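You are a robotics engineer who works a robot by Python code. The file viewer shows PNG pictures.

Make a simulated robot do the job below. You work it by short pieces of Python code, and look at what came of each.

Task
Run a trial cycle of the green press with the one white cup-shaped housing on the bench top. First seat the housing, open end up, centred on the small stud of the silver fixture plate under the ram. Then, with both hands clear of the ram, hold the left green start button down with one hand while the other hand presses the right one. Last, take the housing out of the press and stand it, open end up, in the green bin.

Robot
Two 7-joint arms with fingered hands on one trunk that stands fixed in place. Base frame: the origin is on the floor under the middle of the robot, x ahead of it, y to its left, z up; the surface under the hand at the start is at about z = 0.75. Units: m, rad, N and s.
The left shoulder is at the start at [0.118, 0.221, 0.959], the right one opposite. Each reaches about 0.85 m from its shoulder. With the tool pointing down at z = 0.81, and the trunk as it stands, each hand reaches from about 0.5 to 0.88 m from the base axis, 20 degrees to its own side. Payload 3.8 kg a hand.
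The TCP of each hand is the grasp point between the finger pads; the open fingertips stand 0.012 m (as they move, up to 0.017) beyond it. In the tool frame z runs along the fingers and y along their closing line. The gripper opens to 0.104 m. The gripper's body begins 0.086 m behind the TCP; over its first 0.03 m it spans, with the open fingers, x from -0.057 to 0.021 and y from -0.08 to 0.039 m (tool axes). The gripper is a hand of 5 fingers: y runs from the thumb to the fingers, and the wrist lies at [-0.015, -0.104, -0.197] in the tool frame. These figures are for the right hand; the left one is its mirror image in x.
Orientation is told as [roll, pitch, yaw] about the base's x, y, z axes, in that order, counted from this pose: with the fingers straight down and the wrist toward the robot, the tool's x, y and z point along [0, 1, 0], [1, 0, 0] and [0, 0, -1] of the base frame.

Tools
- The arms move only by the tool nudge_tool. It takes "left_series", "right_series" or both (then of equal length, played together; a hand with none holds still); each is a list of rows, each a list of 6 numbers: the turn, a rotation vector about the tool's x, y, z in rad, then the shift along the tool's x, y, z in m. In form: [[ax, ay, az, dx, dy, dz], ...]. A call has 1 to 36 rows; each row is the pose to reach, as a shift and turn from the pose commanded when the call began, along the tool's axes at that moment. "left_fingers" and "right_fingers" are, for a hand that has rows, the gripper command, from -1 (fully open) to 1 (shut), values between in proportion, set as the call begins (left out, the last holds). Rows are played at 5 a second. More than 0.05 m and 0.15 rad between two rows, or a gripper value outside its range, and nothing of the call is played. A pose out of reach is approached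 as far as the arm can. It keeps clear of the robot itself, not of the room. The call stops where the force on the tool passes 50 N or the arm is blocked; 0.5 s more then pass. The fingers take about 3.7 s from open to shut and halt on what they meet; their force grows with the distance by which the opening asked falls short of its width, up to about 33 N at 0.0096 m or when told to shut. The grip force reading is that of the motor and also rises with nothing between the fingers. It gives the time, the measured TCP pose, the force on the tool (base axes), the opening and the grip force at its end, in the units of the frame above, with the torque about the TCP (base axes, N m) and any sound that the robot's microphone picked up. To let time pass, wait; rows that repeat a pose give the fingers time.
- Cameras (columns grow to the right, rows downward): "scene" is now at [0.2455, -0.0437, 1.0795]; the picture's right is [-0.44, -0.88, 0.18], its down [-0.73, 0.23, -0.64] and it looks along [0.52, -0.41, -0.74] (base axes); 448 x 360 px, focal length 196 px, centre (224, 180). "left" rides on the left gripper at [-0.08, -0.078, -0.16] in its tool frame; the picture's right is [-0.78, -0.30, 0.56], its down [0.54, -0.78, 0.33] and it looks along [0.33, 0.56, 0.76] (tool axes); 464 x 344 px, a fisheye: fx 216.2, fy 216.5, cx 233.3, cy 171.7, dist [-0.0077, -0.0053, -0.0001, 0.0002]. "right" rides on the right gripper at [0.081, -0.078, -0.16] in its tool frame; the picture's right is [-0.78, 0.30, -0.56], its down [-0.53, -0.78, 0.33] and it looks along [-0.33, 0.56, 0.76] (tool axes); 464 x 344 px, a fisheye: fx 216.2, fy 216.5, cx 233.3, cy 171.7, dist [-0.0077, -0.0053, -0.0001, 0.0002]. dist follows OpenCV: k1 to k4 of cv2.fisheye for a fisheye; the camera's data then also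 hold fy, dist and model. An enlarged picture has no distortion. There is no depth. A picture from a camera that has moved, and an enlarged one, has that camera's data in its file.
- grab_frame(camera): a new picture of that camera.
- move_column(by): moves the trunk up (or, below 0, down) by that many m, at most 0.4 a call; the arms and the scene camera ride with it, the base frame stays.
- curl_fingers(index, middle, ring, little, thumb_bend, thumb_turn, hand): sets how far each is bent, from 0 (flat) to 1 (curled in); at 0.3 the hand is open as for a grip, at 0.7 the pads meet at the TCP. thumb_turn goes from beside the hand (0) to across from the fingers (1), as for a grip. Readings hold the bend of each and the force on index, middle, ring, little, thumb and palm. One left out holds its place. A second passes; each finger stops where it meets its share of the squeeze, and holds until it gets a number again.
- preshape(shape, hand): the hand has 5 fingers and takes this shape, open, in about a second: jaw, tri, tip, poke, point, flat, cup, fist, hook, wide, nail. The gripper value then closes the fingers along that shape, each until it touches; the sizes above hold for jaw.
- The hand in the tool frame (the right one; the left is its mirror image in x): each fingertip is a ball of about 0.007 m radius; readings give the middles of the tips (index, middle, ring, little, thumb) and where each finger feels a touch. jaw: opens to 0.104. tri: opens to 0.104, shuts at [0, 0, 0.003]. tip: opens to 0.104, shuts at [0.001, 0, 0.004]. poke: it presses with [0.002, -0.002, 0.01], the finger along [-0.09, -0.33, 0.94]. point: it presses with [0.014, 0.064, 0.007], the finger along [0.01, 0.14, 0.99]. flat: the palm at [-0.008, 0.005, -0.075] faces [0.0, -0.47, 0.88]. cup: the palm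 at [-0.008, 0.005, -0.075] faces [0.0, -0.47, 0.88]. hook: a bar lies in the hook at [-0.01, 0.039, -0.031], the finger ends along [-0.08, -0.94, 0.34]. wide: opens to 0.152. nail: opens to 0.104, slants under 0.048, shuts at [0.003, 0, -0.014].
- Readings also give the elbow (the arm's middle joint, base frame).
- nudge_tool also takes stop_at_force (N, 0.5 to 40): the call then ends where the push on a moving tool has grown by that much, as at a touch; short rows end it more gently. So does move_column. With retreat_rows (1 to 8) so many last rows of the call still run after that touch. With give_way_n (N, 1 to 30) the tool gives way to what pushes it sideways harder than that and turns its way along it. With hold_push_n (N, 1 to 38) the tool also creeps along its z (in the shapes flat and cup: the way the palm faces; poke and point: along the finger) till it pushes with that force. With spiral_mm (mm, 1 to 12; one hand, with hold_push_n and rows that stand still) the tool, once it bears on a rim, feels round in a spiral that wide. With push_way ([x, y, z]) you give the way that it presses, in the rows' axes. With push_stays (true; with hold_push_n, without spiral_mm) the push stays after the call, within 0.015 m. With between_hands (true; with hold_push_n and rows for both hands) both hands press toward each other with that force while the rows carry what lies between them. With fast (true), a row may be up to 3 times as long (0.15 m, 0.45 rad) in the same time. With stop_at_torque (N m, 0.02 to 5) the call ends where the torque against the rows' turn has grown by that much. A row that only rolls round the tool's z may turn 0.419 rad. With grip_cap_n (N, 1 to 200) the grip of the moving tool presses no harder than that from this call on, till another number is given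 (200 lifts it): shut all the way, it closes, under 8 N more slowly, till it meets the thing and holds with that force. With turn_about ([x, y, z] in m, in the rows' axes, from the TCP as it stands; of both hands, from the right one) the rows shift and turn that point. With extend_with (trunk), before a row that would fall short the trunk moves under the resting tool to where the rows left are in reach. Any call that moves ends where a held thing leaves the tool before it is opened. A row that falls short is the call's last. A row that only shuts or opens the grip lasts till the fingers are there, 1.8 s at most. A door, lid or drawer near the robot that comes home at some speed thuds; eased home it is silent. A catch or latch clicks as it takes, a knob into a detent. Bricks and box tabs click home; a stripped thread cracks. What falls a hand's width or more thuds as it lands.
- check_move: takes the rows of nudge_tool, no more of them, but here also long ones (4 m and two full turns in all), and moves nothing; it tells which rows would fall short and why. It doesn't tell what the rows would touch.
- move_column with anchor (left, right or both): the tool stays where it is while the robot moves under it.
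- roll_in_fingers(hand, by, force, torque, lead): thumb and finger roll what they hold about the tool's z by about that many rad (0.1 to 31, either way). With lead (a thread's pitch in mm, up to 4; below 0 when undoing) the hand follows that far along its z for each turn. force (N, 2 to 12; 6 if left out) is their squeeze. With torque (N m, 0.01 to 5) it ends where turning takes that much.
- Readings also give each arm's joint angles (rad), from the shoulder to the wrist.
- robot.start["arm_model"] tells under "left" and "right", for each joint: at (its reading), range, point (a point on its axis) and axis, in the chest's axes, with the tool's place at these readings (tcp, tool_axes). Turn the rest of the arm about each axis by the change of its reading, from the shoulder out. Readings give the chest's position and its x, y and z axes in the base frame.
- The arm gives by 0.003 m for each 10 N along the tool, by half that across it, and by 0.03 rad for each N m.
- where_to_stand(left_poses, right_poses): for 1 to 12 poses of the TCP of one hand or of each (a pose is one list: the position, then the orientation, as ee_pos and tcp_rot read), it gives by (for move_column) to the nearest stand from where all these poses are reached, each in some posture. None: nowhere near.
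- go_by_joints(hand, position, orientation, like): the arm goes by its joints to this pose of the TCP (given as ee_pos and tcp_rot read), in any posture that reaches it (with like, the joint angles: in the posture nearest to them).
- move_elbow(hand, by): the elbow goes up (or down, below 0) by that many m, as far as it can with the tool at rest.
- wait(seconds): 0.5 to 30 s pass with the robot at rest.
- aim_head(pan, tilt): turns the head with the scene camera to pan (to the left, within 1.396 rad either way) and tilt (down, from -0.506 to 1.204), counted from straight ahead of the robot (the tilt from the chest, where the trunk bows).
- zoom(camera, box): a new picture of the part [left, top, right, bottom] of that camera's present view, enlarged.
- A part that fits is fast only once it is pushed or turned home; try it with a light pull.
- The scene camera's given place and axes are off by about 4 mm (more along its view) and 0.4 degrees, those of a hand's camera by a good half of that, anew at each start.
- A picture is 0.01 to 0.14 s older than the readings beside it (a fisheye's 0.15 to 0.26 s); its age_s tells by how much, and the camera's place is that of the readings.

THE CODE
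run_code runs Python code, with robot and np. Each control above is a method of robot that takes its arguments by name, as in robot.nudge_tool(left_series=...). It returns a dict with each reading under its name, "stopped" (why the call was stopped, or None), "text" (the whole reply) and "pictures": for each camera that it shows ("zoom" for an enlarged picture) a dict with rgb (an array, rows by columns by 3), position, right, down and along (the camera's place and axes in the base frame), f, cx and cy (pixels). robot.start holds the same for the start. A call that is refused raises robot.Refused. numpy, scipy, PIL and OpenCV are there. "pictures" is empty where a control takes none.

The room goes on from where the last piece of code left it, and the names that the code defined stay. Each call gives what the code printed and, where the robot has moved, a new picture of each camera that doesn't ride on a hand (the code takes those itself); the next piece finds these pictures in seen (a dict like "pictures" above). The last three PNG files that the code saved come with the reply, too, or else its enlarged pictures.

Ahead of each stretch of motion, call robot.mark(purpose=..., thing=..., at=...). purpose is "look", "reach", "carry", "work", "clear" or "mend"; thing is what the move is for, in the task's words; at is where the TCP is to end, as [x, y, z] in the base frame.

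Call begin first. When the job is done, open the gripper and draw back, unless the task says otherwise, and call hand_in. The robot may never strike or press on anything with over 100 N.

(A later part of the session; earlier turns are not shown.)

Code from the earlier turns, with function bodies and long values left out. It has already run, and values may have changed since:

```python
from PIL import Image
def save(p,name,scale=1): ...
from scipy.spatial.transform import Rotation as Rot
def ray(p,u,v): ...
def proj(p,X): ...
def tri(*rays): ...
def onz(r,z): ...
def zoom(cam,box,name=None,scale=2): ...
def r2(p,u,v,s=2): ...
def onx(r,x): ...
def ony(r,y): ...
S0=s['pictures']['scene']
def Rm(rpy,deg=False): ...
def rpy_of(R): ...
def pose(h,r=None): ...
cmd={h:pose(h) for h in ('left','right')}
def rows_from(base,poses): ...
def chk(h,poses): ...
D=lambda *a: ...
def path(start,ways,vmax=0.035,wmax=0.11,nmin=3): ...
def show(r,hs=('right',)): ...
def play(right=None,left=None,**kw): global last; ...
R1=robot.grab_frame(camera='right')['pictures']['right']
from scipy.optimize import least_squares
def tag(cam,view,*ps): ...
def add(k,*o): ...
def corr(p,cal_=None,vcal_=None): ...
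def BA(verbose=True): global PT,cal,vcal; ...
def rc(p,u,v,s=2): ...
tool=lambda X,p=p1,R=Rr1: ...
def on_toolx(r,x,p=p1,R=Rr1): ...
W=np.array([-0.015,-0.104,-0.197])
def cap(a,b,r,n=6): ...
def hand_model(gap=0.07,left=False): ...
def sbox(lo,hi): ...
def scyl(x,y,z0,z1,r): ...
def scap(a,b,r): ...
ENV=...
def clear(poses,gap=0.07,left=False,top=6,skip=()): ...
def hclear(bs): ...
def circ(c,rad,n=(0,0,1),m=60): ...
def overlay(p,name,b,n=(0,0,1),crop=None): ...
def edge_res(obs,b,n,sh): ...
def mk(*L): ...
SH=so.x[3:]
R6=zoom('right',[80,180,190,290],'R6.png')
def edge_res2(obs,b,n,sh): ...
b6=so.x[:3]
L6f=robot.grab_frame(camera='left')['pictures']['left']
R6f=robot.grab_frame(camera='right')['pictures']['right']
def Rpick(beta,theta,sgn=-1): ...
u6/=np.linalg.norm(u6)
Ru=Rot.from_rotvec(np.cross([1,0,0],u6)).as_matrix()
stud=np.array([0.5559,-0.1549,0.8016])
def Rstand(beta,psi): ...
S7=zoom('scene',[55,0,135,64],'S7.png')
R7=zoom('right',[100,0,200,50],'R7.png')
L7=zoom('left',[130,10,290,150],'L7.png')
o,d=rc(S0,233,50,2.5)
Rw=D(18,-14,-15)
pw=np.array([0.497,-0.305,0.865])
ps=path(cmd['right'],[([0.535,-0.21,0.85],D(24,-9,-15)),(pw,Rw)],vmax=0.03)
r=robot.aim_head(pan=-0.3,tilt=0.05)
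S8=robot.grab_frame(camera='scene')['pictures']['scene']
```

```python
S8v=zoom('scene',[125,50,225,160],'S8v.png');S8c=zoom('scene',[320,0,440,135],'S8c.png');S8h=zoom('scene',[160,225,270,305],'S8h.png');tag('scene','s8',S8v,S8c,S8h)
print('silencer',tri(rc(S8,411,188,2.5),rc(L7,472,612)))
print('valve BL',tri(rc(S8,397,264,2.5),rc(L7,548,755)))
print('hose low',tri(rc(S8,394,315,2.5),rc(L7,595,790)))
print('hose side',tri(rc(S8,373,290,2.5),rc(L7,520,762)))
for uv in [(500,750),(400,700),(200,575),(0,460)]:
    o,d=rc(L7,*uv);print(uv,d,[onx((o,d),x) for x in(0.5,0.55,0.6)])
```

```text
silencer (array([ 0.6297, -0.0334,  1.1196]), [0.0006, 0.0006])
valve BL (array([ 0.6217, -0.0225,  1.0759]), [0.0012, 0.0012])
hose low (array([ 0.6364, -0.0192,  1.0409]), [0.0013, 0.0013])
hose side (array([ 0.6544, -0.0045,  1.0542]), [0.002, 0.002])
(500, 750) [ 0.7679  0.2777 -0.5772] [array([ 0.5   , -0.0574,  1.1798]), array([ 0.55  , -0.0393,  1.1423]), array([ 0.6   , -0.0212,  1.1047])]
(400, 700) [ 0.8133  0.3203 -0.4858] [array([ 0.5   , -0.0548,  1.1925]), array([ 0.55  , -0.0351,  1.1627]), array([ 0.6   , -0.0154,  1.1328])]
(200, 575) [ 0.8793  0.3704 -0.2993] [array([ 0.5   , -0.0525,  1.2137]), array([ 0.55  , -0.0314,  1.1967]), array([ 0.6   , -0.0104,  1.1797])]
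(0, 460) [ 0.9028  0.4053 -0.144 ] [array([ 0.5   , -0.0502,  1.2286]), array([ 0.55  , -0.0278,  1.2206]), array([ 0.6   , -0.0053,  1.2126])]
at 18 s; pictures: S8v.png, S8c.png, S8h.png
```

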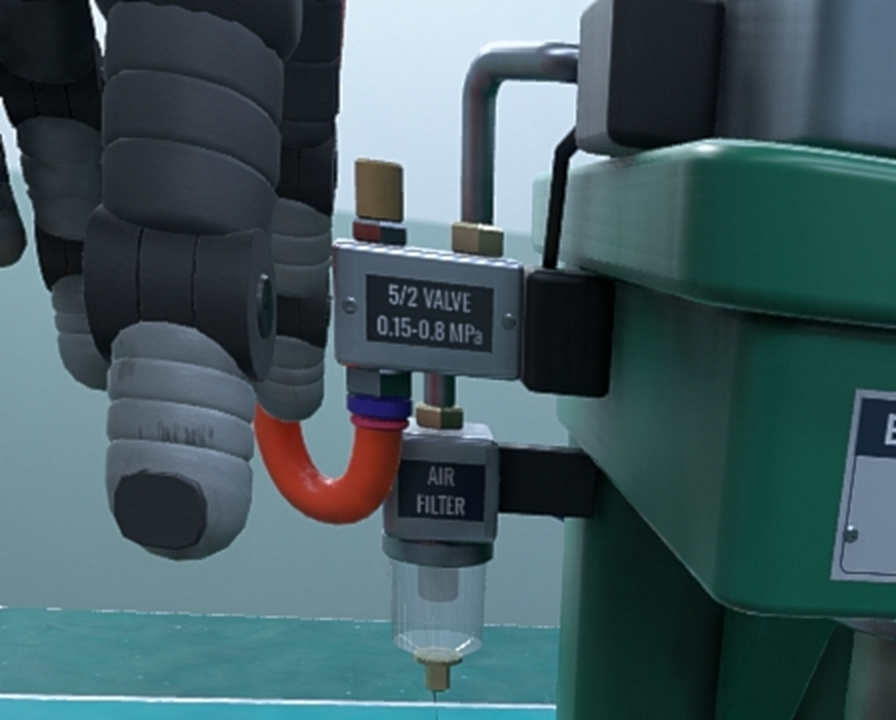

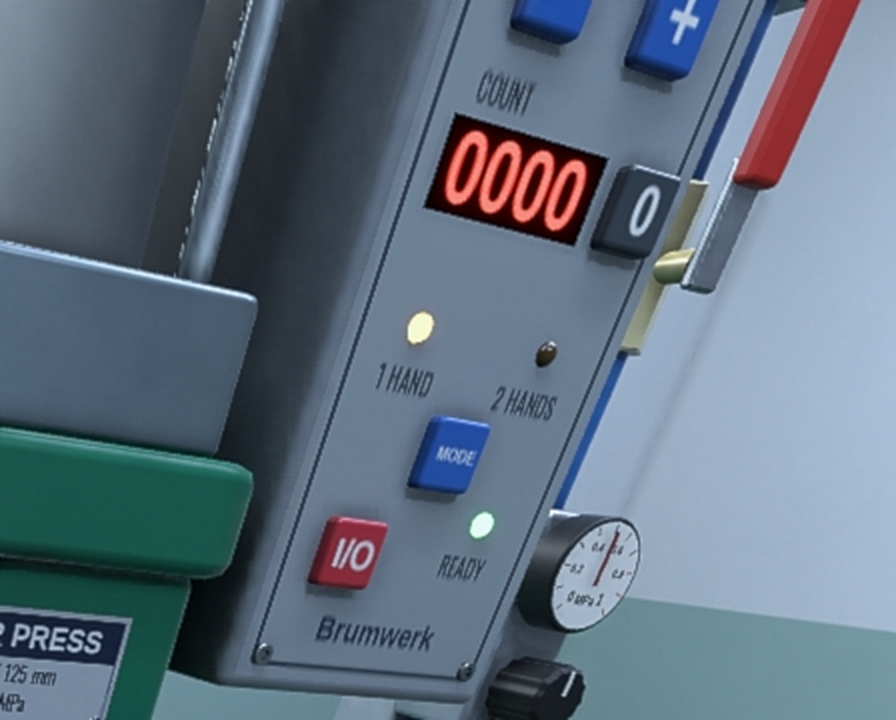

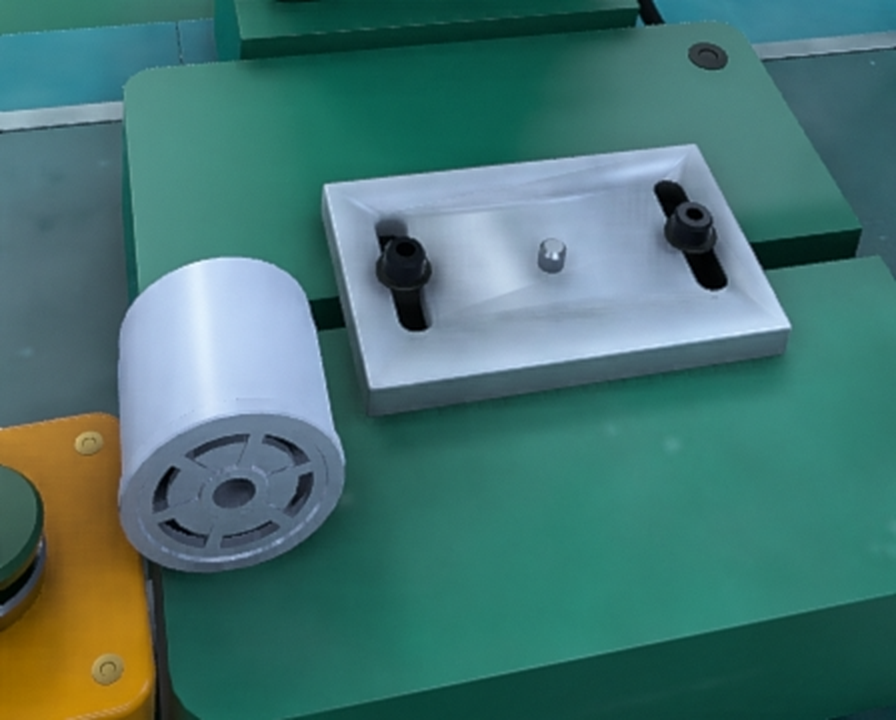

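```python
ENV.update({'valve':sbox((0.615,-0.1,1.06),(0.655,-0.02,1.125)),'filter':scyl(0.669,-0.0494,0.975,1.06,0.017),'hose1':scap((0.633,-0.03,1.042),(0.636,-0.012,1.042),0.009),'hose2':scap((0.636,-0.012,1.042),(0.635,0.0,1.08),0.012),'hose3':scap((0.635,0.0,1.08),(0.59,-0.008,1.22),0.012),'tray':sbox((0.435,0.025,0.7),(0.69,0.35,0.798))})
_hm=hand_model
def hand_model(gap=0.07,left=False):
    M=_hm(gap,left);M['j6']=np.array([np.r_[W*([-1,1,1] if left else 1),0.06]]);return M
beta=12
Rk=Ru@Rpick(beta,0);gk=b6+0.0255*u6-0.0025*Rk[:,2]
prek=(gk+[-0.004,0.002,0.045],Ru@Rpick(5,0))
ps_in=path(cmd['left'],[([0.485,0.01,0.97],D(0,-8,-42)),prek],vmax=0.03,wmax=0.105)
print(len(ps_in));clear(ps_in,gap=0.07,left=True,top=8);chk('left',ps_in)
clear(path(prek,[(gk,Rk)]),gap=0.052,left=True)
Rs=Rstand(beta,-105);gs=stud+[0,0,0.0255]-0.0025*Rs[:,2]
mid1=(gk+[-0.004,0,0.03],Ru@Rpick(2,0))
ps_up=path((gk,Rk),[mid1,([0.522,-0.085,0.872],Rot.from_euler('z',-6,degrees=True).as_matrix()@Rpick(-45,0)),(gs+[0,0,0.016],Rs)],vmax=0.03,wmax=0.1)
print(len(ps_up));clear(ps_up,gap=0.042,left=True,top=10);clear([(gs,Rs)],gap=0.056,left=True,top=10)
chk('left',[ps_in[len(ps_in)//2],prek,(gk,Rk)]+ps_up+[(gs,Rs)])
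```

```text
22
[(('j6', 'hose2'), (0.0182, 21)), (('j6', 'hose3'), (0.0188, 21)), (('j6', 'valve'), (0.0226, 21)), (('j6', 'hose1'), (0.0258, 21)), (('wrist', 'hose2'), (0.035, 21)), (('wrist', 'valve'), (0.0366, 21)), (('wrist', 'hose3'), (0.0368, 21)), (('wrist', 'hose1'), (0.038, 21))]
every row is in reach
left fingertips at the last pose, as now bent (base frame): [[0.511, -0.124, 0.86], [0.527, -0.125, 0.857], [0.545, -0.125, 0.859], [0.562, -0.122, 0.876], [0.516, -0.007, 0.86]]
[(('fingers', 'plate'), (0.001, 2)), (('thumb', 'btnL'), (0.0035, 2)), (('j6', 'hose2'), (0.0086, 1)), (('thumb', 'boxL'), (0.009, 2)), (('fingers', 'base'), (0.0106, 2)), (('j6', 'hose1'), (0.0116, 1))]
23
[(('fingers', 'plate'), (0.0074, 0)), (('thumb', 'btnL'), (0.0082, 0)), (('j6', 'hose2'), (0.0095, 0)), (('j6', 'hose1'), (0.0125, 0)), (('thumb', 'boxL'), (0.0139, 0)), (('fingers', 'base'), (0.0158, 0)), (('fingers', 'boltR'), (0.0184, 22)), (('thumb', 'base'), (0.0205, 0)), (('j6', 'valve'), (0.0222, 1)), (('fingers', 'boltL'), (0.0228, 0))]
[(('fingers', 'boltR'), (0.0038, 0)), (('fingers', 'plate'), (0.008, 0)), (('thumb', 'boltL'), (0.0083, 0)), (('thumb', 'plate'), (0.0164, 0)), (('fingers', 'base'), (0.0176, 0)), (('thumb', 'base'), (0.0259, 0)), (('palm', 'base'), (0.0308, 0)), (('j6', 'tray'), (0.0378, 0)), (('cam', 'tray'), (0.0394, 0)), (('cam', 'bench'), (0.0402, 0))]
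every row is in reach
left fingertips at the last pose, as now bent (base frame): [[0.539, -0.21, 0.822], [0.543, -0.212, 0.839], [0.543, -0.213, 0.856], [0.528, -0.206, 0.875], [0.57, -0.097, 0.828]]
at 18 s; pictures: scene
```

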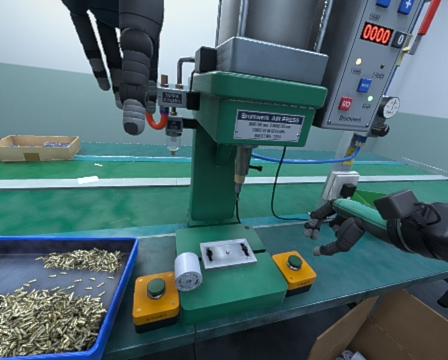

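```python
prek=(gk+[-0.002,0.0,0.04],Ru@Rpick(1,0))
ps_in=path(cmd['left'],[([0.485,0.01,0.97],D(0,-10,-42)),prek],vmax=0.03,wmax=0.105)
clear(ps_in,gap=0.07,left=True,top=4)
robot.mark(purpose='mend',thing='white housing',at=gk.tolist())
r=robot.preshape(shape='tri',hand='left');last=r
r=play(left=ps_in,left_fingers=-0.03);r9=r
L9=robot.grab_frame(camera='left')['pictures']['left'];L9h=zoom('left',[160,140,330,300],'L9h.png');tag('left','l9',L9,L9h)
S9h=zoom('scene',[135,190,265,310],'S9h.png');S9=robot.grab_frame(camera='scene')['pictures']['scene'];tag('scene','s9',S9,S9h);save(S9,'S9.png',2.5)
```

```text
[(('j6', 'hose2'), (0.028, 21)), (('j6', 'hose3'), (0.0289, 21)), (('j6', 'valve'), (0.0301, 21)), (('thumb', 'btnL'), (0.0336, 21))]
t 23.5 stopped None
  left ee_pos [0.5188, -0.0675, 0.8563]
  left tcp_rot [-0.056, 0.002, -1.57]
  left contact_force [0.3, -0.5, -0.7]
  left torque [0.03, 0.05, 0.0]
  left finger_gap 0.0526
  left gripper_force 0.0
  left bend [0.49, 0.49, 0.95, 0.96, 0.5, 1.0]
  left finger forces [0.0, 0.0, 0.1, 0.0, 0.0, 0.0]
  left fingertips [[-0.0089, 0.0342, 0.0038], [0.0082, 0.0338, 0.004], [0.0258, -0.0079, -0.0556], [0.036, -0.009, -0.0624], [-0.0003, -0.0333, 0.0033]]
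  left joint angles [1.843, 0.384, -1.136, 1.602, 1.74, -1.375, -0.351]
  left elbow [0.3967, 0.3031, 0.9335]
  left joints allow a turn about the tool's z of [1.396, -3.316]
at 24 s; pictures: scene, L9h.png, S9h.png, S9.png
```

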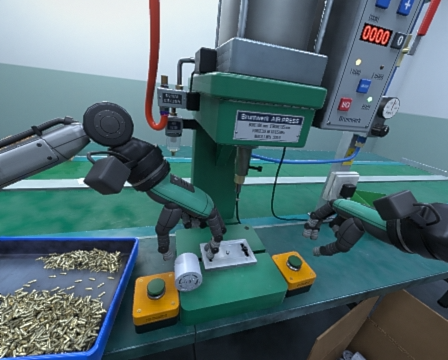

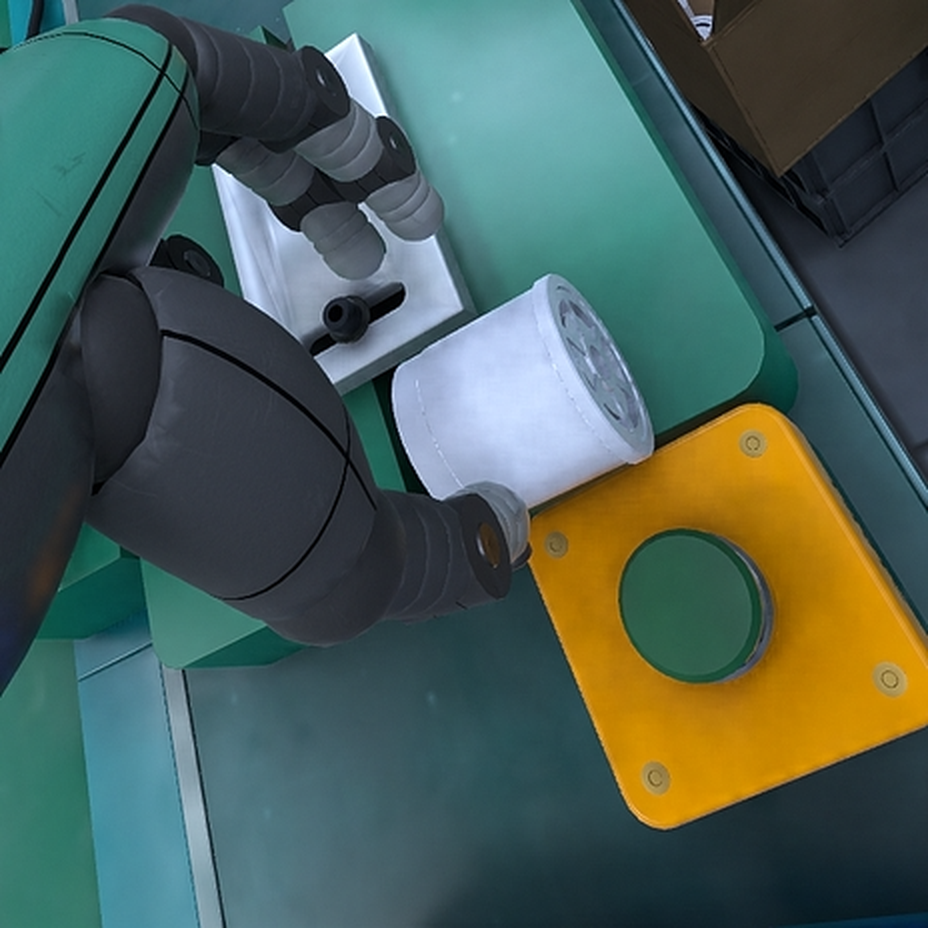

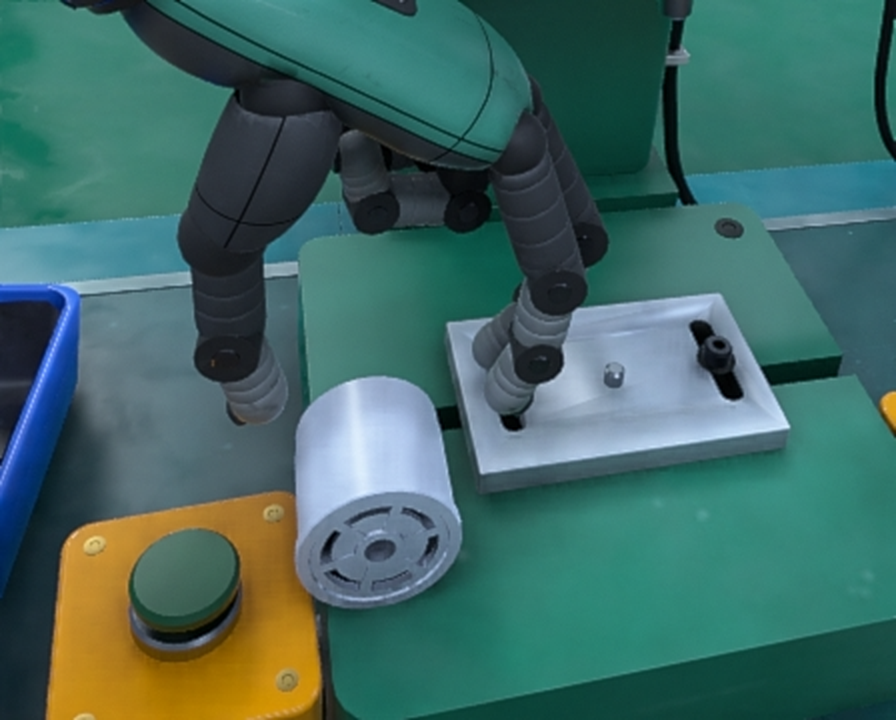

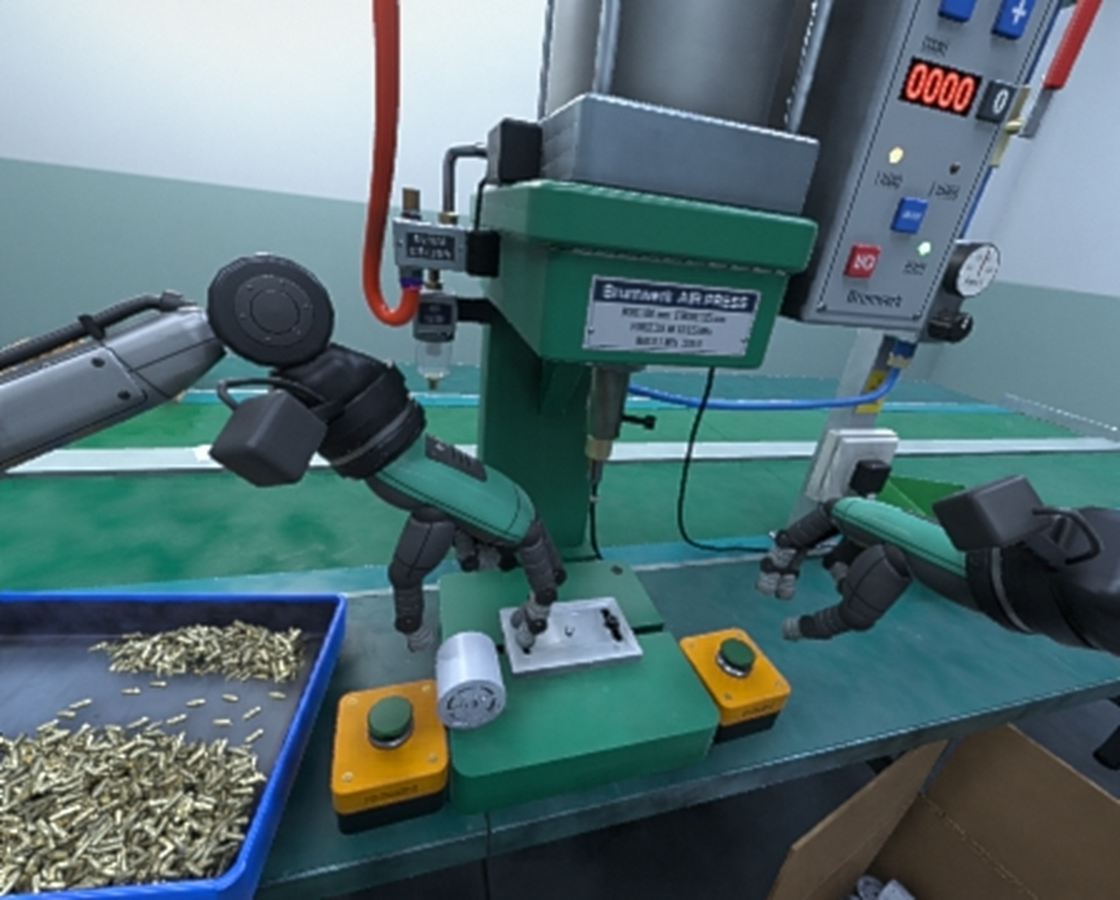

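```python
add('scrL_FR',(L9h,753,443),(S9h,287,680),(S8h,107,668));add('scrL_BR',(L9h,556,545),(S9h,274,513),(S8h,89,442));add('scrL_BL',(L9h,655,777),(S9h,94,545));add('scrL_FL',(L9h,890,679));add('btnL',(L9h,689,606),(S9h,185,574))
add('boltL',(L9h,339,319),(S8h,404,248));add('plate_FL',(L9h,465,308),(S9h,478,475),(S8h,367,391));add('plate_FR',(L9h,356,34),(S9h,789,427),(S8h,791,327));add('plate_BL',(S9h,446,323),(S8h,323,185));add('plate_BR',(S9h,721,294),(S8h,696,145))
add('boltR',(S9h,717,344),(S8h,693,213));add('stud_top',(S9h,615,368),(S8h,553,246));add('hole6',(S9h,380,549),(S8h,234,492),(L9h,598,362))
BA()
print(tri(rc(L9h,598,362),rc(S9h,380,549)))
ob9=mk((S9h,'hole',[(380,549)]),(L9h,'hole',[(598,362)]),(L9h,'top',[(391,395),(402,448),(425,487)]),(L9h,'side',[(465,326),(570,487)]),(L9h,'bot',[(600,320),(640,395)]),(S9h,'top',[(370,377)]),(S9h,'bot',[(375,607),(461,530),(297,560)]),(S9h,'side',[(295,480),(447,460)]),
(R6,'hole',[(449,587)]),(R6,'top',[(510,226),(620,247),(690,290)]),(R6,'side',[(345,405),(665,460)]))
so=least_squares(lambda x:edge_res2(ob9,x[:3],(1,*x[3:]),SH),[*PT['hole6'],0.001,-0.02],x_scale=.001,diff_step=1e-4);print(so.x,so.fun.round(1))
p,R=pose('left');T=p+np.array(last['left_fingertips'])@R.T
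print(T,proj(corr(L9h),T)*2,proj(corr(S9h),T)*2,cmd['left'][0])
```

```text
rms 0.5934485213917758 max 3.219471497721754
scene [ 0.0011 -0.      0.0018 -0.0027 -0.0067 -0.0002]
left [-0.0018  0.0002 -0.0034  0.0006 -0.0029  0.0036]
right [-0.0001 -0.0014 -0.002  -0.0045  0.0003  0.0035]
stud_top [ 0.5559 -0.1529  0.8065] [0.0005 0.0005 0.0011]
plate_FL [ 0.5265 -0.1001  0.7999] [0.0005 0.0004 0.0011]
plate_FR [ 0.5264 -0.2078  0.7999] [0.0005 0.0005 0.0011]
plate_BR [ 0.5925 -0.2079  0.8   ] [0.0006 0.0005 0.0011]
plate_BL [ 0.5931 -0.1002  0.8   ] [0.0005 0.0005 0.0011]
boltL [ 0.5599 -0.1148  0.8079] [0.0005 0.0005 0.0011]
boltR [ 0.5594 -0.193   0.8081] [0.0005 0.0005 0.0011]
btnR [ 0.5071 -0.2844  0.8094] [0.0007 0.0006 0.0013]
scrR_FL [ 0.4801 -0.2607  0.7938] [0.0005 0.0005 0.0011]
scrR_FR [ 0.4825 -0.3106  0.7939] [0.0005 0.0006 0.001 ]
scrR_BL [ 0.532  -0.2582  0.7939] [0.0005 0.0005 0.0011]
housing_top [ 0.488  -0.3573  0.7934] [0.0007 0.0007 0.0013]
btnL [ 0.5019 -0.0128  0.8093] [0.0007 0.0005 0.0015]
scrL_FL [0.475  0.0115 0.7939] [0.0005 0.0005 0.0011]
scrL_FR [ 0.4766 -0.0388  0.7938] [0.0004 0.0004 0.001 ]
scrL_BL [0.5272 0.0131 0.7939] [0.0005 0.0005 0.0011]
scrL_BR [ 0.5287 -0.0371  0.7939] [0.0005 0.0004 0.0011]
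scrR_BR [ 0.5344 -0.3081  0.7939] [0.0005 0.0006 0.0011]
housing_in [ 0.4889 -0.3577  0.7697] [0.0006 0.0006 0.0012]
slotR [ 0.5528 -0.2489  0.7904] [0.0005 0.0005 0.0011]
slotL [ 0.5537 -0.0508  0.7904] [0.0005 0.0005 0.0011]
label_TR [ 0.5513 -0.73    0.8042] [0.0011 0.0015 0.0015]
label_BR [ 0.5524 -0.7307  0.7804] [0.0011 0.0016 0.0016]
label_BL [ 0.5778 -0.666   0.78  ] [0.0011 0.0014 0.0015]
label_TL [ 0.5765 -0.6658  0.804 ] [0.0022 0.0036 0.0023]
h_in4 [ 0.5568 -0.152   0.8343] [0.0014 0.0007 0.0033]
hole6 [ 0.4959 -0.0654  0.8131] [0.0005 0.0004 0.001 ]
(array([ 0.4963, -0.0651,  0.8129]), [0.0, 0.0])
[ 0.4961 -0.0652  0.813  -0.0261 -0.0446] [ 0.3 -0.5  0.3  0.3 -0.7  0.3  0.5  2.5  0.4  0.1 -0.1  0.1  0.7  0.1
  0.5  0.3  0.3  3.1  2.  -0.3  1.3  0.4  0.7  0.4  2.3 -0.8  1.6]
[[ 0.5097 -0.1017  0.8529]
 [ 0.5268 -0.1013  0.8518]
 [ 0.5477 -0.0597  0.9104]
 [ 0.5582 -0.0586  0.9166]
 [ 0.5183 -0.0342  0.8531]] [[414.388  206.4368]
 [356.962  247.6667]
 [131.9381 407.4429]
 [ 57.5236 436.0916]
 [489.1261 515.6223]] [[508.9966 389.6843]
 [495.4112 348.8758]
 [352.0831 154.927 ]
 [345.3603 115.4927]
 [262.0319 396.7861]] [ 0.5199 -0.068   0.8562]
at 24 s; pictures: none, as the robot has not moved
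```

```python
b6=np.array([0.4961,-0.0652,0.813]);u6=np.array([1,-0.02,-0.038]);u6/=np.linalg.norm(u6)
Ru=Rot.from_rotvec(np.cross([1,0,0],u6)).as_matrix()
Rk=Ru@Rpick(beta,0);gk=b6+0.025*u6-0.0032*Rk[:,2]+[0.0005,-0.0003,0]
print(gk)
robot.mark(purpose='mend',thing='white housing',at=gk.tolist())
r=play(left=path(cmd['left'],[(gk,Rk)],vmax=0.008),stop_at_force=4);r10=r
L10h=zoom('left',[160,140,330,300],'L10h.png');tag('left','l10',L10h)
S10h=zoom('scene',[140,225,240,305],'S10h.png');tag('scene','s10',S10h)
```

```text
[ 0.5224 -0.066   0.8152]
t 25.9 stopped None
  left ee_pos [0.5219, -0.0668, 0.8168]
  left tcp_rot [-0.248, 0.003, -1.59]
  left contact_force [0.4, 0.4, 0.9]
  left torque [-0.01, -0.01, 0.03]
  left finger_gap 0.0525
  left gripper_force 0.1
  left bend [0.49, 0.5, 0.95, 0.96, 0.5, 1.0]
  left finger forces [0.0, 0.7, 0.0, 0.0, 0.0, 0.1]
  left fingertips [[-0.0089, 0.0342, 0.0038], [0.0082, 0.0338, 0.004], [0.0258, -0.0079, -0.0556], [0.036, -0.009, -0.0624], [-0.0003, -0.0333, 0.0033]]
  left joint angles [1.759, 0.332, -1.145, 1.449, 1.826, -1.429, -0.428]
  left elbow [0.3979, 0.2925, 0.9068]
  left_touch [None, [0.013, 0.0331, 0.0114], None, None, None]
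  left joints allow a turn about the tool's z of [1.047, -3.142]
at 26 s; pictures: scene, L10h.png, S10h.png
```

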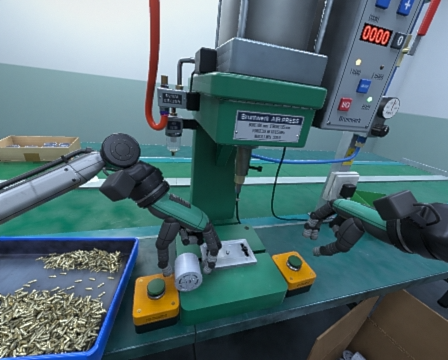

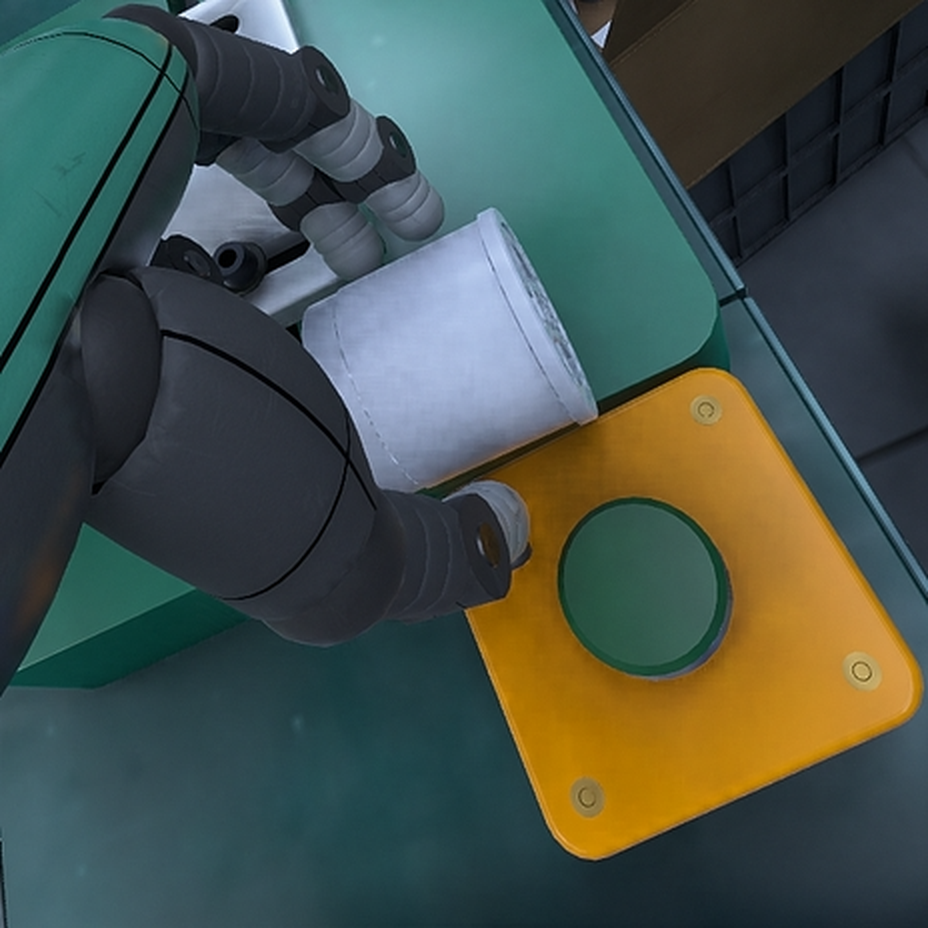

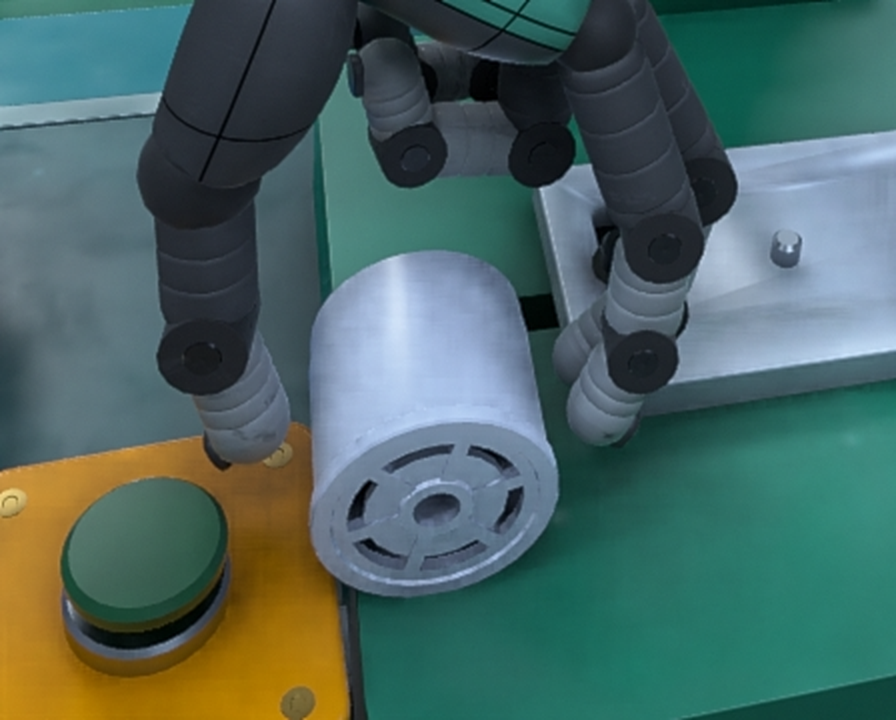

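```python
p0,R=cmd['left']
r=play(left=[(p0+[0,0,0.0004],R)],left_fingers=1,grip_cap_n=8);r11=r
L11h=zoom('left',[160,140,330,300],'L11h.png');tag('left','l11',L11h)
S11h=zoom('scene',[140,225,240,305],'S11h.png');tag('scene','s11',S11h)
```

```text
t 27.5 stopped None
  left ee_pos [0.522, -0.0668, 0.8171]
  left tcp_rot [-0.248, 0.003, -1.59]
  left contact_force [0.2, 0.0, 0.0]
  left torque [0.0, -0.01, 0.02]
  left finger_gap 0.0389
  left gripper_force 7.6
  left bend [0.55, 0.56, 0.99, 1.0, 0.55, 1.0]
  left finger forces [4.2, 3.4, 0.0, 0.0, 7.8, 0.0]
  left fingertips [[-0.0088, 0.0258, 0.004], [0.0088, 0.0258, 0.0038], [0.0251, -0.0072, -0.0614], [0.0358, -0.0066, -0.0666], [-0.0003, -0.0274, 0.0029]]
  left joint angles [1.759, 0.332, -1.143, 1.449, 1.826, -1.429, -0.428]
  left elbow [0.3979, 0.2925, 0.9068]
  left_touch [[-0.0079, 0.0224, 0.0036], [0.009, 0.0208, 0.0025], None, None, [0.0004, -0.0229, 0.0026]]
  left joints allow a turn about the tool's z of [1.047, -3.142]
at 27 s; pictures: scene, L11h.png, S11h.png
```

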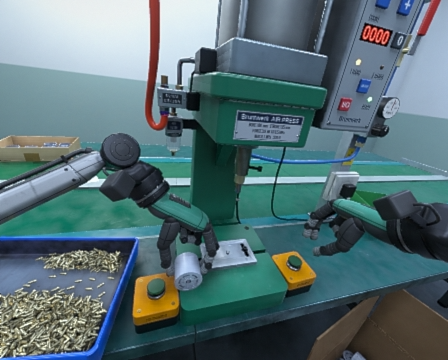

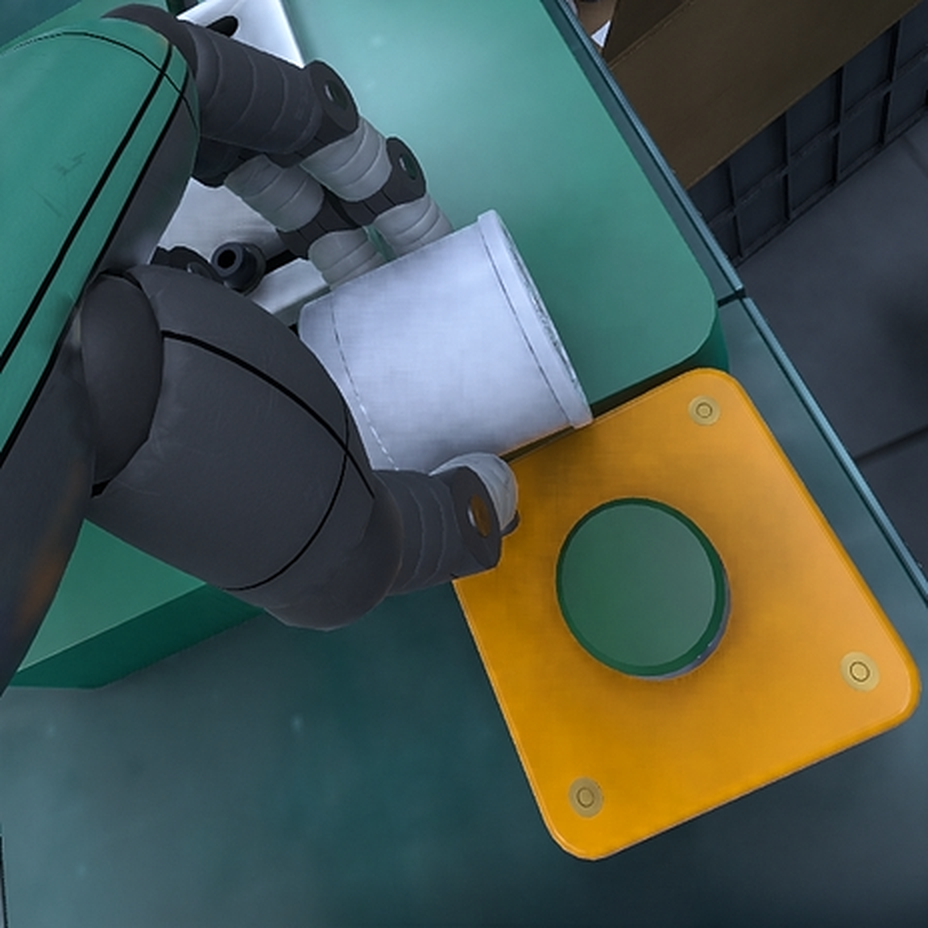

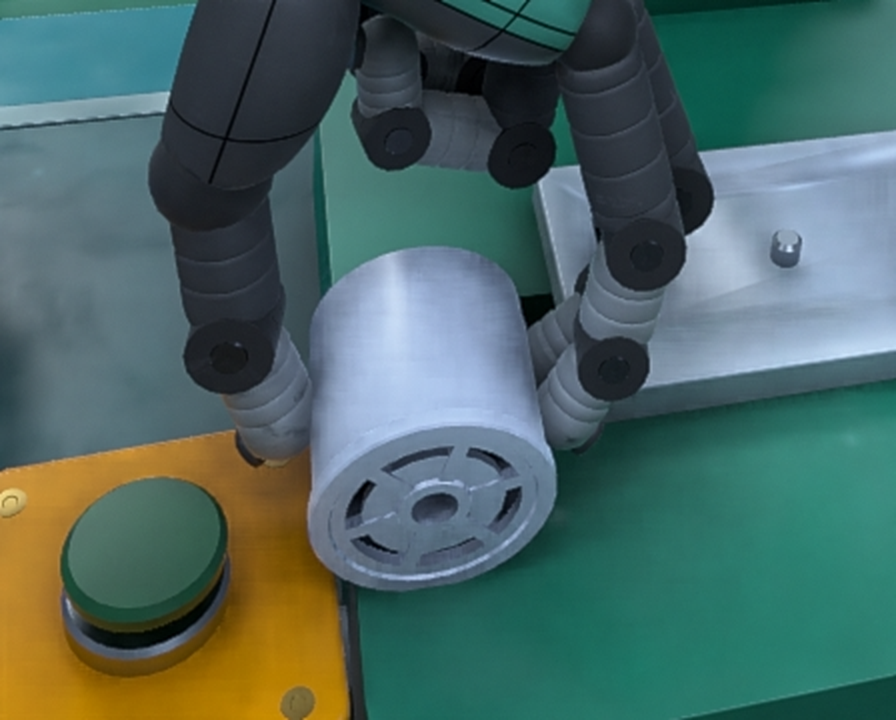

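```python
add('scrL_FR',(L11h,704,411),(S11h,297,703));add('scrL_FL',(L11h,859,671));add('scrL_BL',(L11h,585,797),(S11h,11,502));add('boltL',(L11h,227,260));add('stud_top',(S11h,788,238))
BA(False)
ob11=mk((S11h,'hole',[(435,507)]),(L11h,'top',[(299,325)]),(L11h,'side',[(400,256),(540,440)]),(L11h,'bot',[(545,290),(575,360)]),(S11h,'top',[(430,247),(345,275),(500,273)]),(S11h,'bot',[(410,590),(557,485),(306,520)]),(S11h,'side',[(310,400),(536,385)]))
so=least_squares(lambda x:edge_res2(ob11,x[:3],(1,*x[3:]),SH),[*PT['hole6'],0.001,-0.02],x_scale=.001,diff_step=1e-4);print(so.x,so.fun.round(1))
p,R=pose('left');bt=R.T@(so.x[:3]-p);ut=R.T@np.r_[1,so.x[3:]];ut/=np.linalg.norm(ut);print(bt,ut)
def upright(R,ut):
    u=R@ut;a=np.cross(u,[0,0,1]);return Rot.from_rotvec(a/np.linalg.norm(a)*np.arccos(u[2])).as_matrix()@R
Rs=upright(Rstand(beta,-105),ut);stud=np.array([*PT['stud_top'][:2],0.801]);gs=stud-Rs@bt;print(gs,np.degrees(rpy_of(Rs)))
mid1=(cmd['left'][0]+[-0.003,0,0.03],Ru@Rpick(3,0))
ps_up=path(cmd['left'],[mid1,([0.524,-0.085,0.872],Rot.from_euler('z',-6,degrees=True).as_matrix()@Rpick(-42,0)),(gs+[0,0,0.018],Rs)],vmax=0.03,wmax=0.095)
print(len(ps_up));clear(ps_up,gap=0.042,left=True,top=6);chk('left',ps_up)
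def hclear2(ps,bt,ut):
    out={};C=np.vstack([circ(bt+h*ut,rr,ut,24) for h in(0,0.02,0.044) for rr in(0.01,0.023)])
    for i,(p,R) in enumerate(ps):
        for e,f in ENV.items():
            d=f(p+C@R.T).min()
            if d<out.get(e,(9,))[0]:out[e]=(round(float(d),4),i)
    print(sorted(out.items(),key=lambda a:a[1])[:6])
hclear2(ps_up,bt,ut)
```

```text
rms 0.5884798245359945 max 3.2617515146672207
scene [ 0.001  -0.0002  0.0017 -0.002  -0.0065 -0.0001]
left [-0.0021  0.0007 -0.0034  0.0016 -0.0025  0.0028]
right [-0.0001 -0.0018 -0.0025 -0.0044  0.0006  0.0034]
[ 0.4954 -0.0643  0.8152 -0.0278 -0.0292] [-0.7  0.7 -0.6  1.   2.7  1.8  1.3  1.7  1.2  0.6  3.6  1.8  1.8  2.2
 -0.4  1.1]
[-0.0253 -0.002   0.0084] [ 0.9761  0.0087 -0.2171]
[ 0.5527 -0.1539  0.8275] [  77.4604   -0.4984 -104.9977]
24
[(('thumb', 'btnL'), (0.0073, 0)), (('j6', 'hose2'), (0.0076, 0)), (('fingers', 'plate'), (0.0078, 0)), (('j6', 'hose1'), (0.0106, 0)), (('thumb', 'boxL'), (0.0135, 0)), (('fingers', 'base'), (0.0153, 0))]
every row is in reach
left fingertips at the last pose, as now bent (base frame): [[0.547, -0.179, 0.837], [0.551, -0.179, 0.855], [0.501, -0.132, 0.884], [0.498, -0.131, 0.896], [0.562, -0.127, 0.846]]
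[('base', (0.0029, 0)), ('boxL', (0.0041, 0)), ('btnL', (0.0116, 0)), ('boltL', (0.0116, 22)), ('boltR', (0.0165, 23)), ('plate', (0.0174, 23))]
at 27 s; pictures: scene
```

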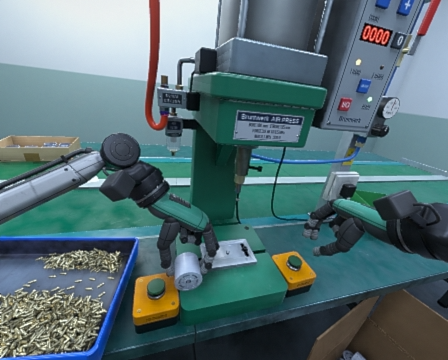

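```python
robot.mark(purpose='carry',thing='white housing',at=gs.tolist())
r=play(left=ps_up);r12=r
L12h=zoom('left',[160,130,330,300],'L12h.png');tag('left','l12',L12h)
S12h=zoom('scene',[185,205,275,277],'S12h.png');tag('scene','s12',S12h)
R12=robot.grab_frame(camera='right')['pictures']['right'];tag('right','r12',R12)
c=proj(corr(R12),stud+[0,0,0.025])[0];print(c)
R12h=zoom('right',[c[0]-50,c[1]-50,c[0]+50,c[1]+50],'R12h.png');tag('right','r12',R12h)
```

```text
t 32.7 stopped None
  left ee_pos [0.5513, -0.1537, 0.8458]
  left tcp_rot [1.355, -0.009, -1.833]
  left contact_force [0.4, -0.6, -0.6]
  left torque [-0.01, 0.01, 0.02]
  left finger_gap 0.0385
  left gripper_force 7.8
  left bend [0.55, 0.56, 1.0, 1.0, 0.55, 1.0]
  left finger forces [4.0, 4.1, 0.1, 0.0, 8.3, 0.1]
  left fingertips [[-0.0088, 0.0258, 0.004], [0.008, 0.0254, 0.0037], [0.0256, -0.0042, -0.0666], [0.0371, -0.0063, -0.0697], [0.0006, -0.0295, 0.003]]
  left joint angles [1.613, 0.456, -1.424, 2.108, 0.133, -0.754, -0.271]
  left elbow [0.3787, 0.3239, 0.8634]
  left_touch [[-0.0088, 0.0217, 0.0045], [0.008, 0.02, 0.0018], None, None, [-0.0001, -0.0217, 0.0027]]
  left joints allow a turn about the tool's z of [2.443, -1.047]
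[ 96.6366 160.3651]
at 33 s; pictures: scene, L12h.png, S12h.png, R12h.png
```

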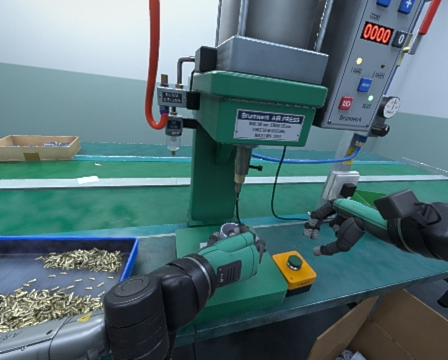

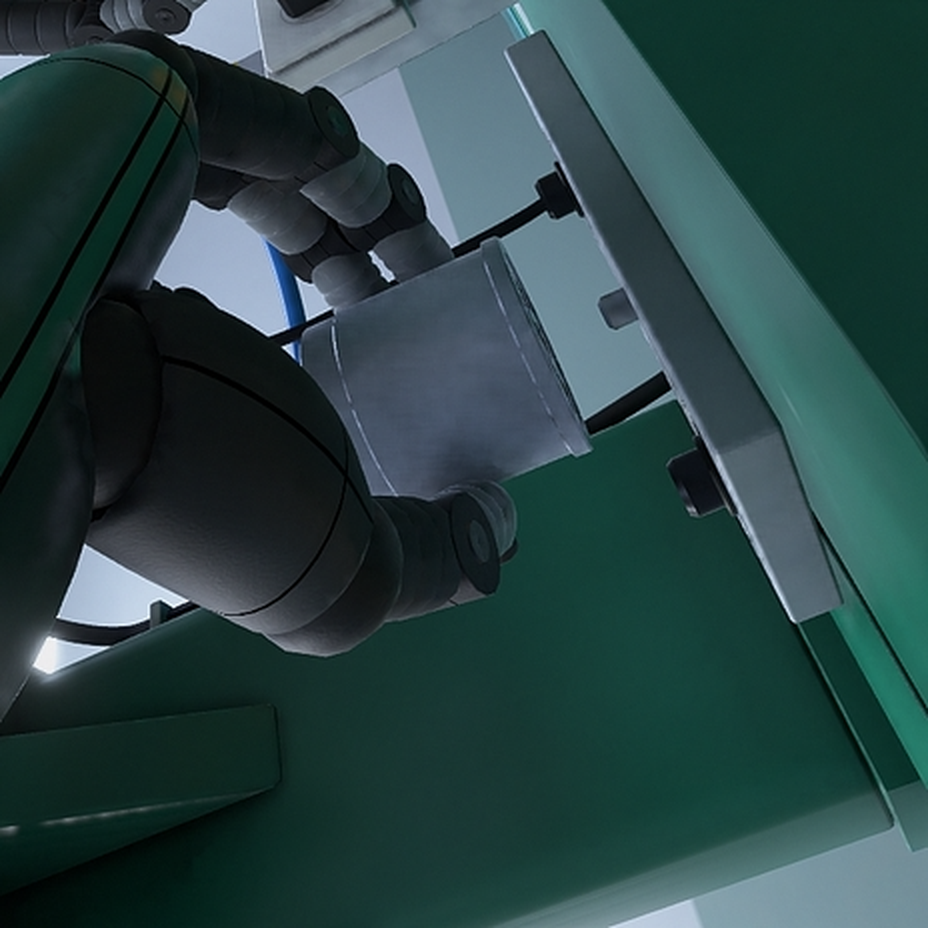

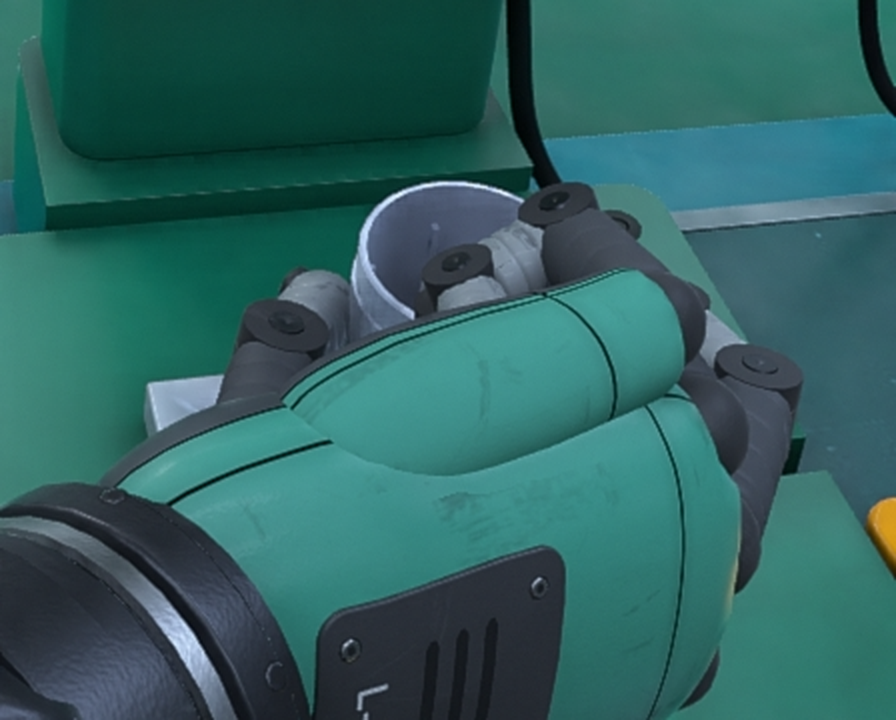

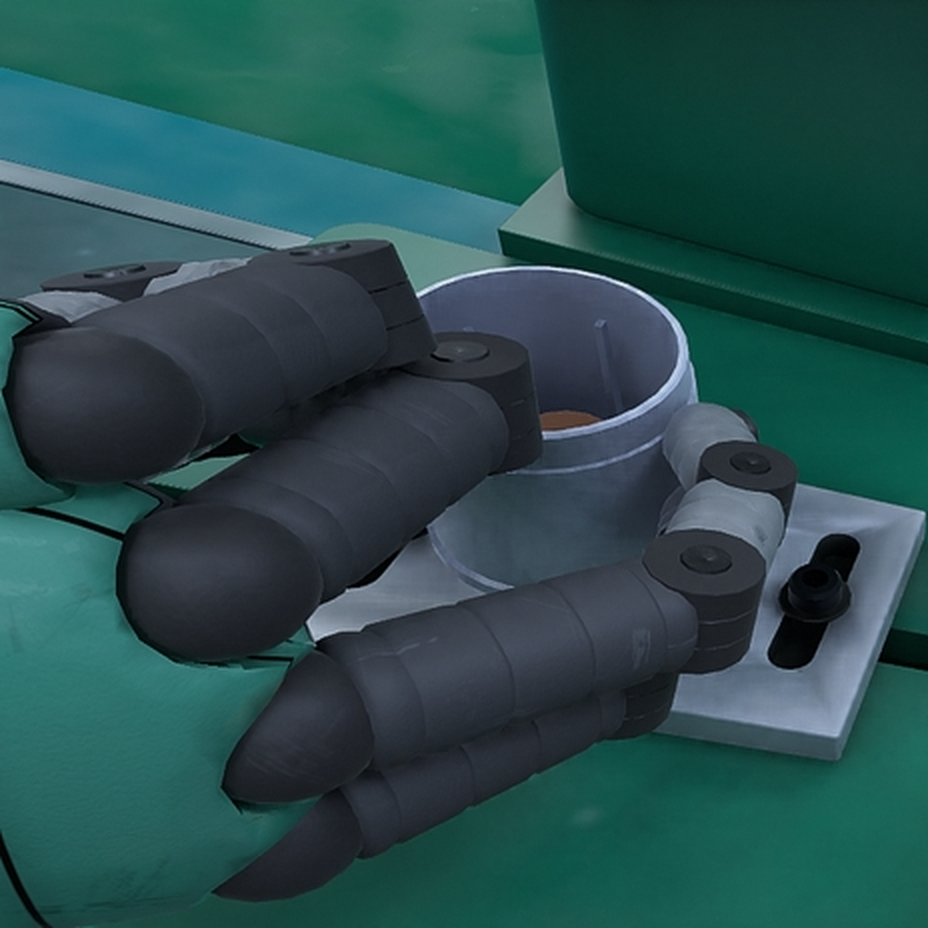

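```python
def bright(p,name,gamma=0.6,scale=2):
    a=(255*(p['rgb']/255.)**gamma).astype(np.uint8);im=Image.fromarray(a);im.resize((im.width*scale,im.height*scale),Image.LANCZOS).save(name)
L12z=zoom('left',[208,160,292,244]);tag('left','l12',L12z);bright(L12z,'L12z.png')
S12z=zoom('scene',[195,215,269,275]);tag('scene','s12',S12z);bright(S12z,'S12z.png',0.8)
R12z=zoom('right',[78,128,152,202]);tag('right','r12',R12z);bright(R12z,'R12z.png',0.7)
```

```text
at 33 s; pictures: L12z.png, S12z.png, R12z.png
```

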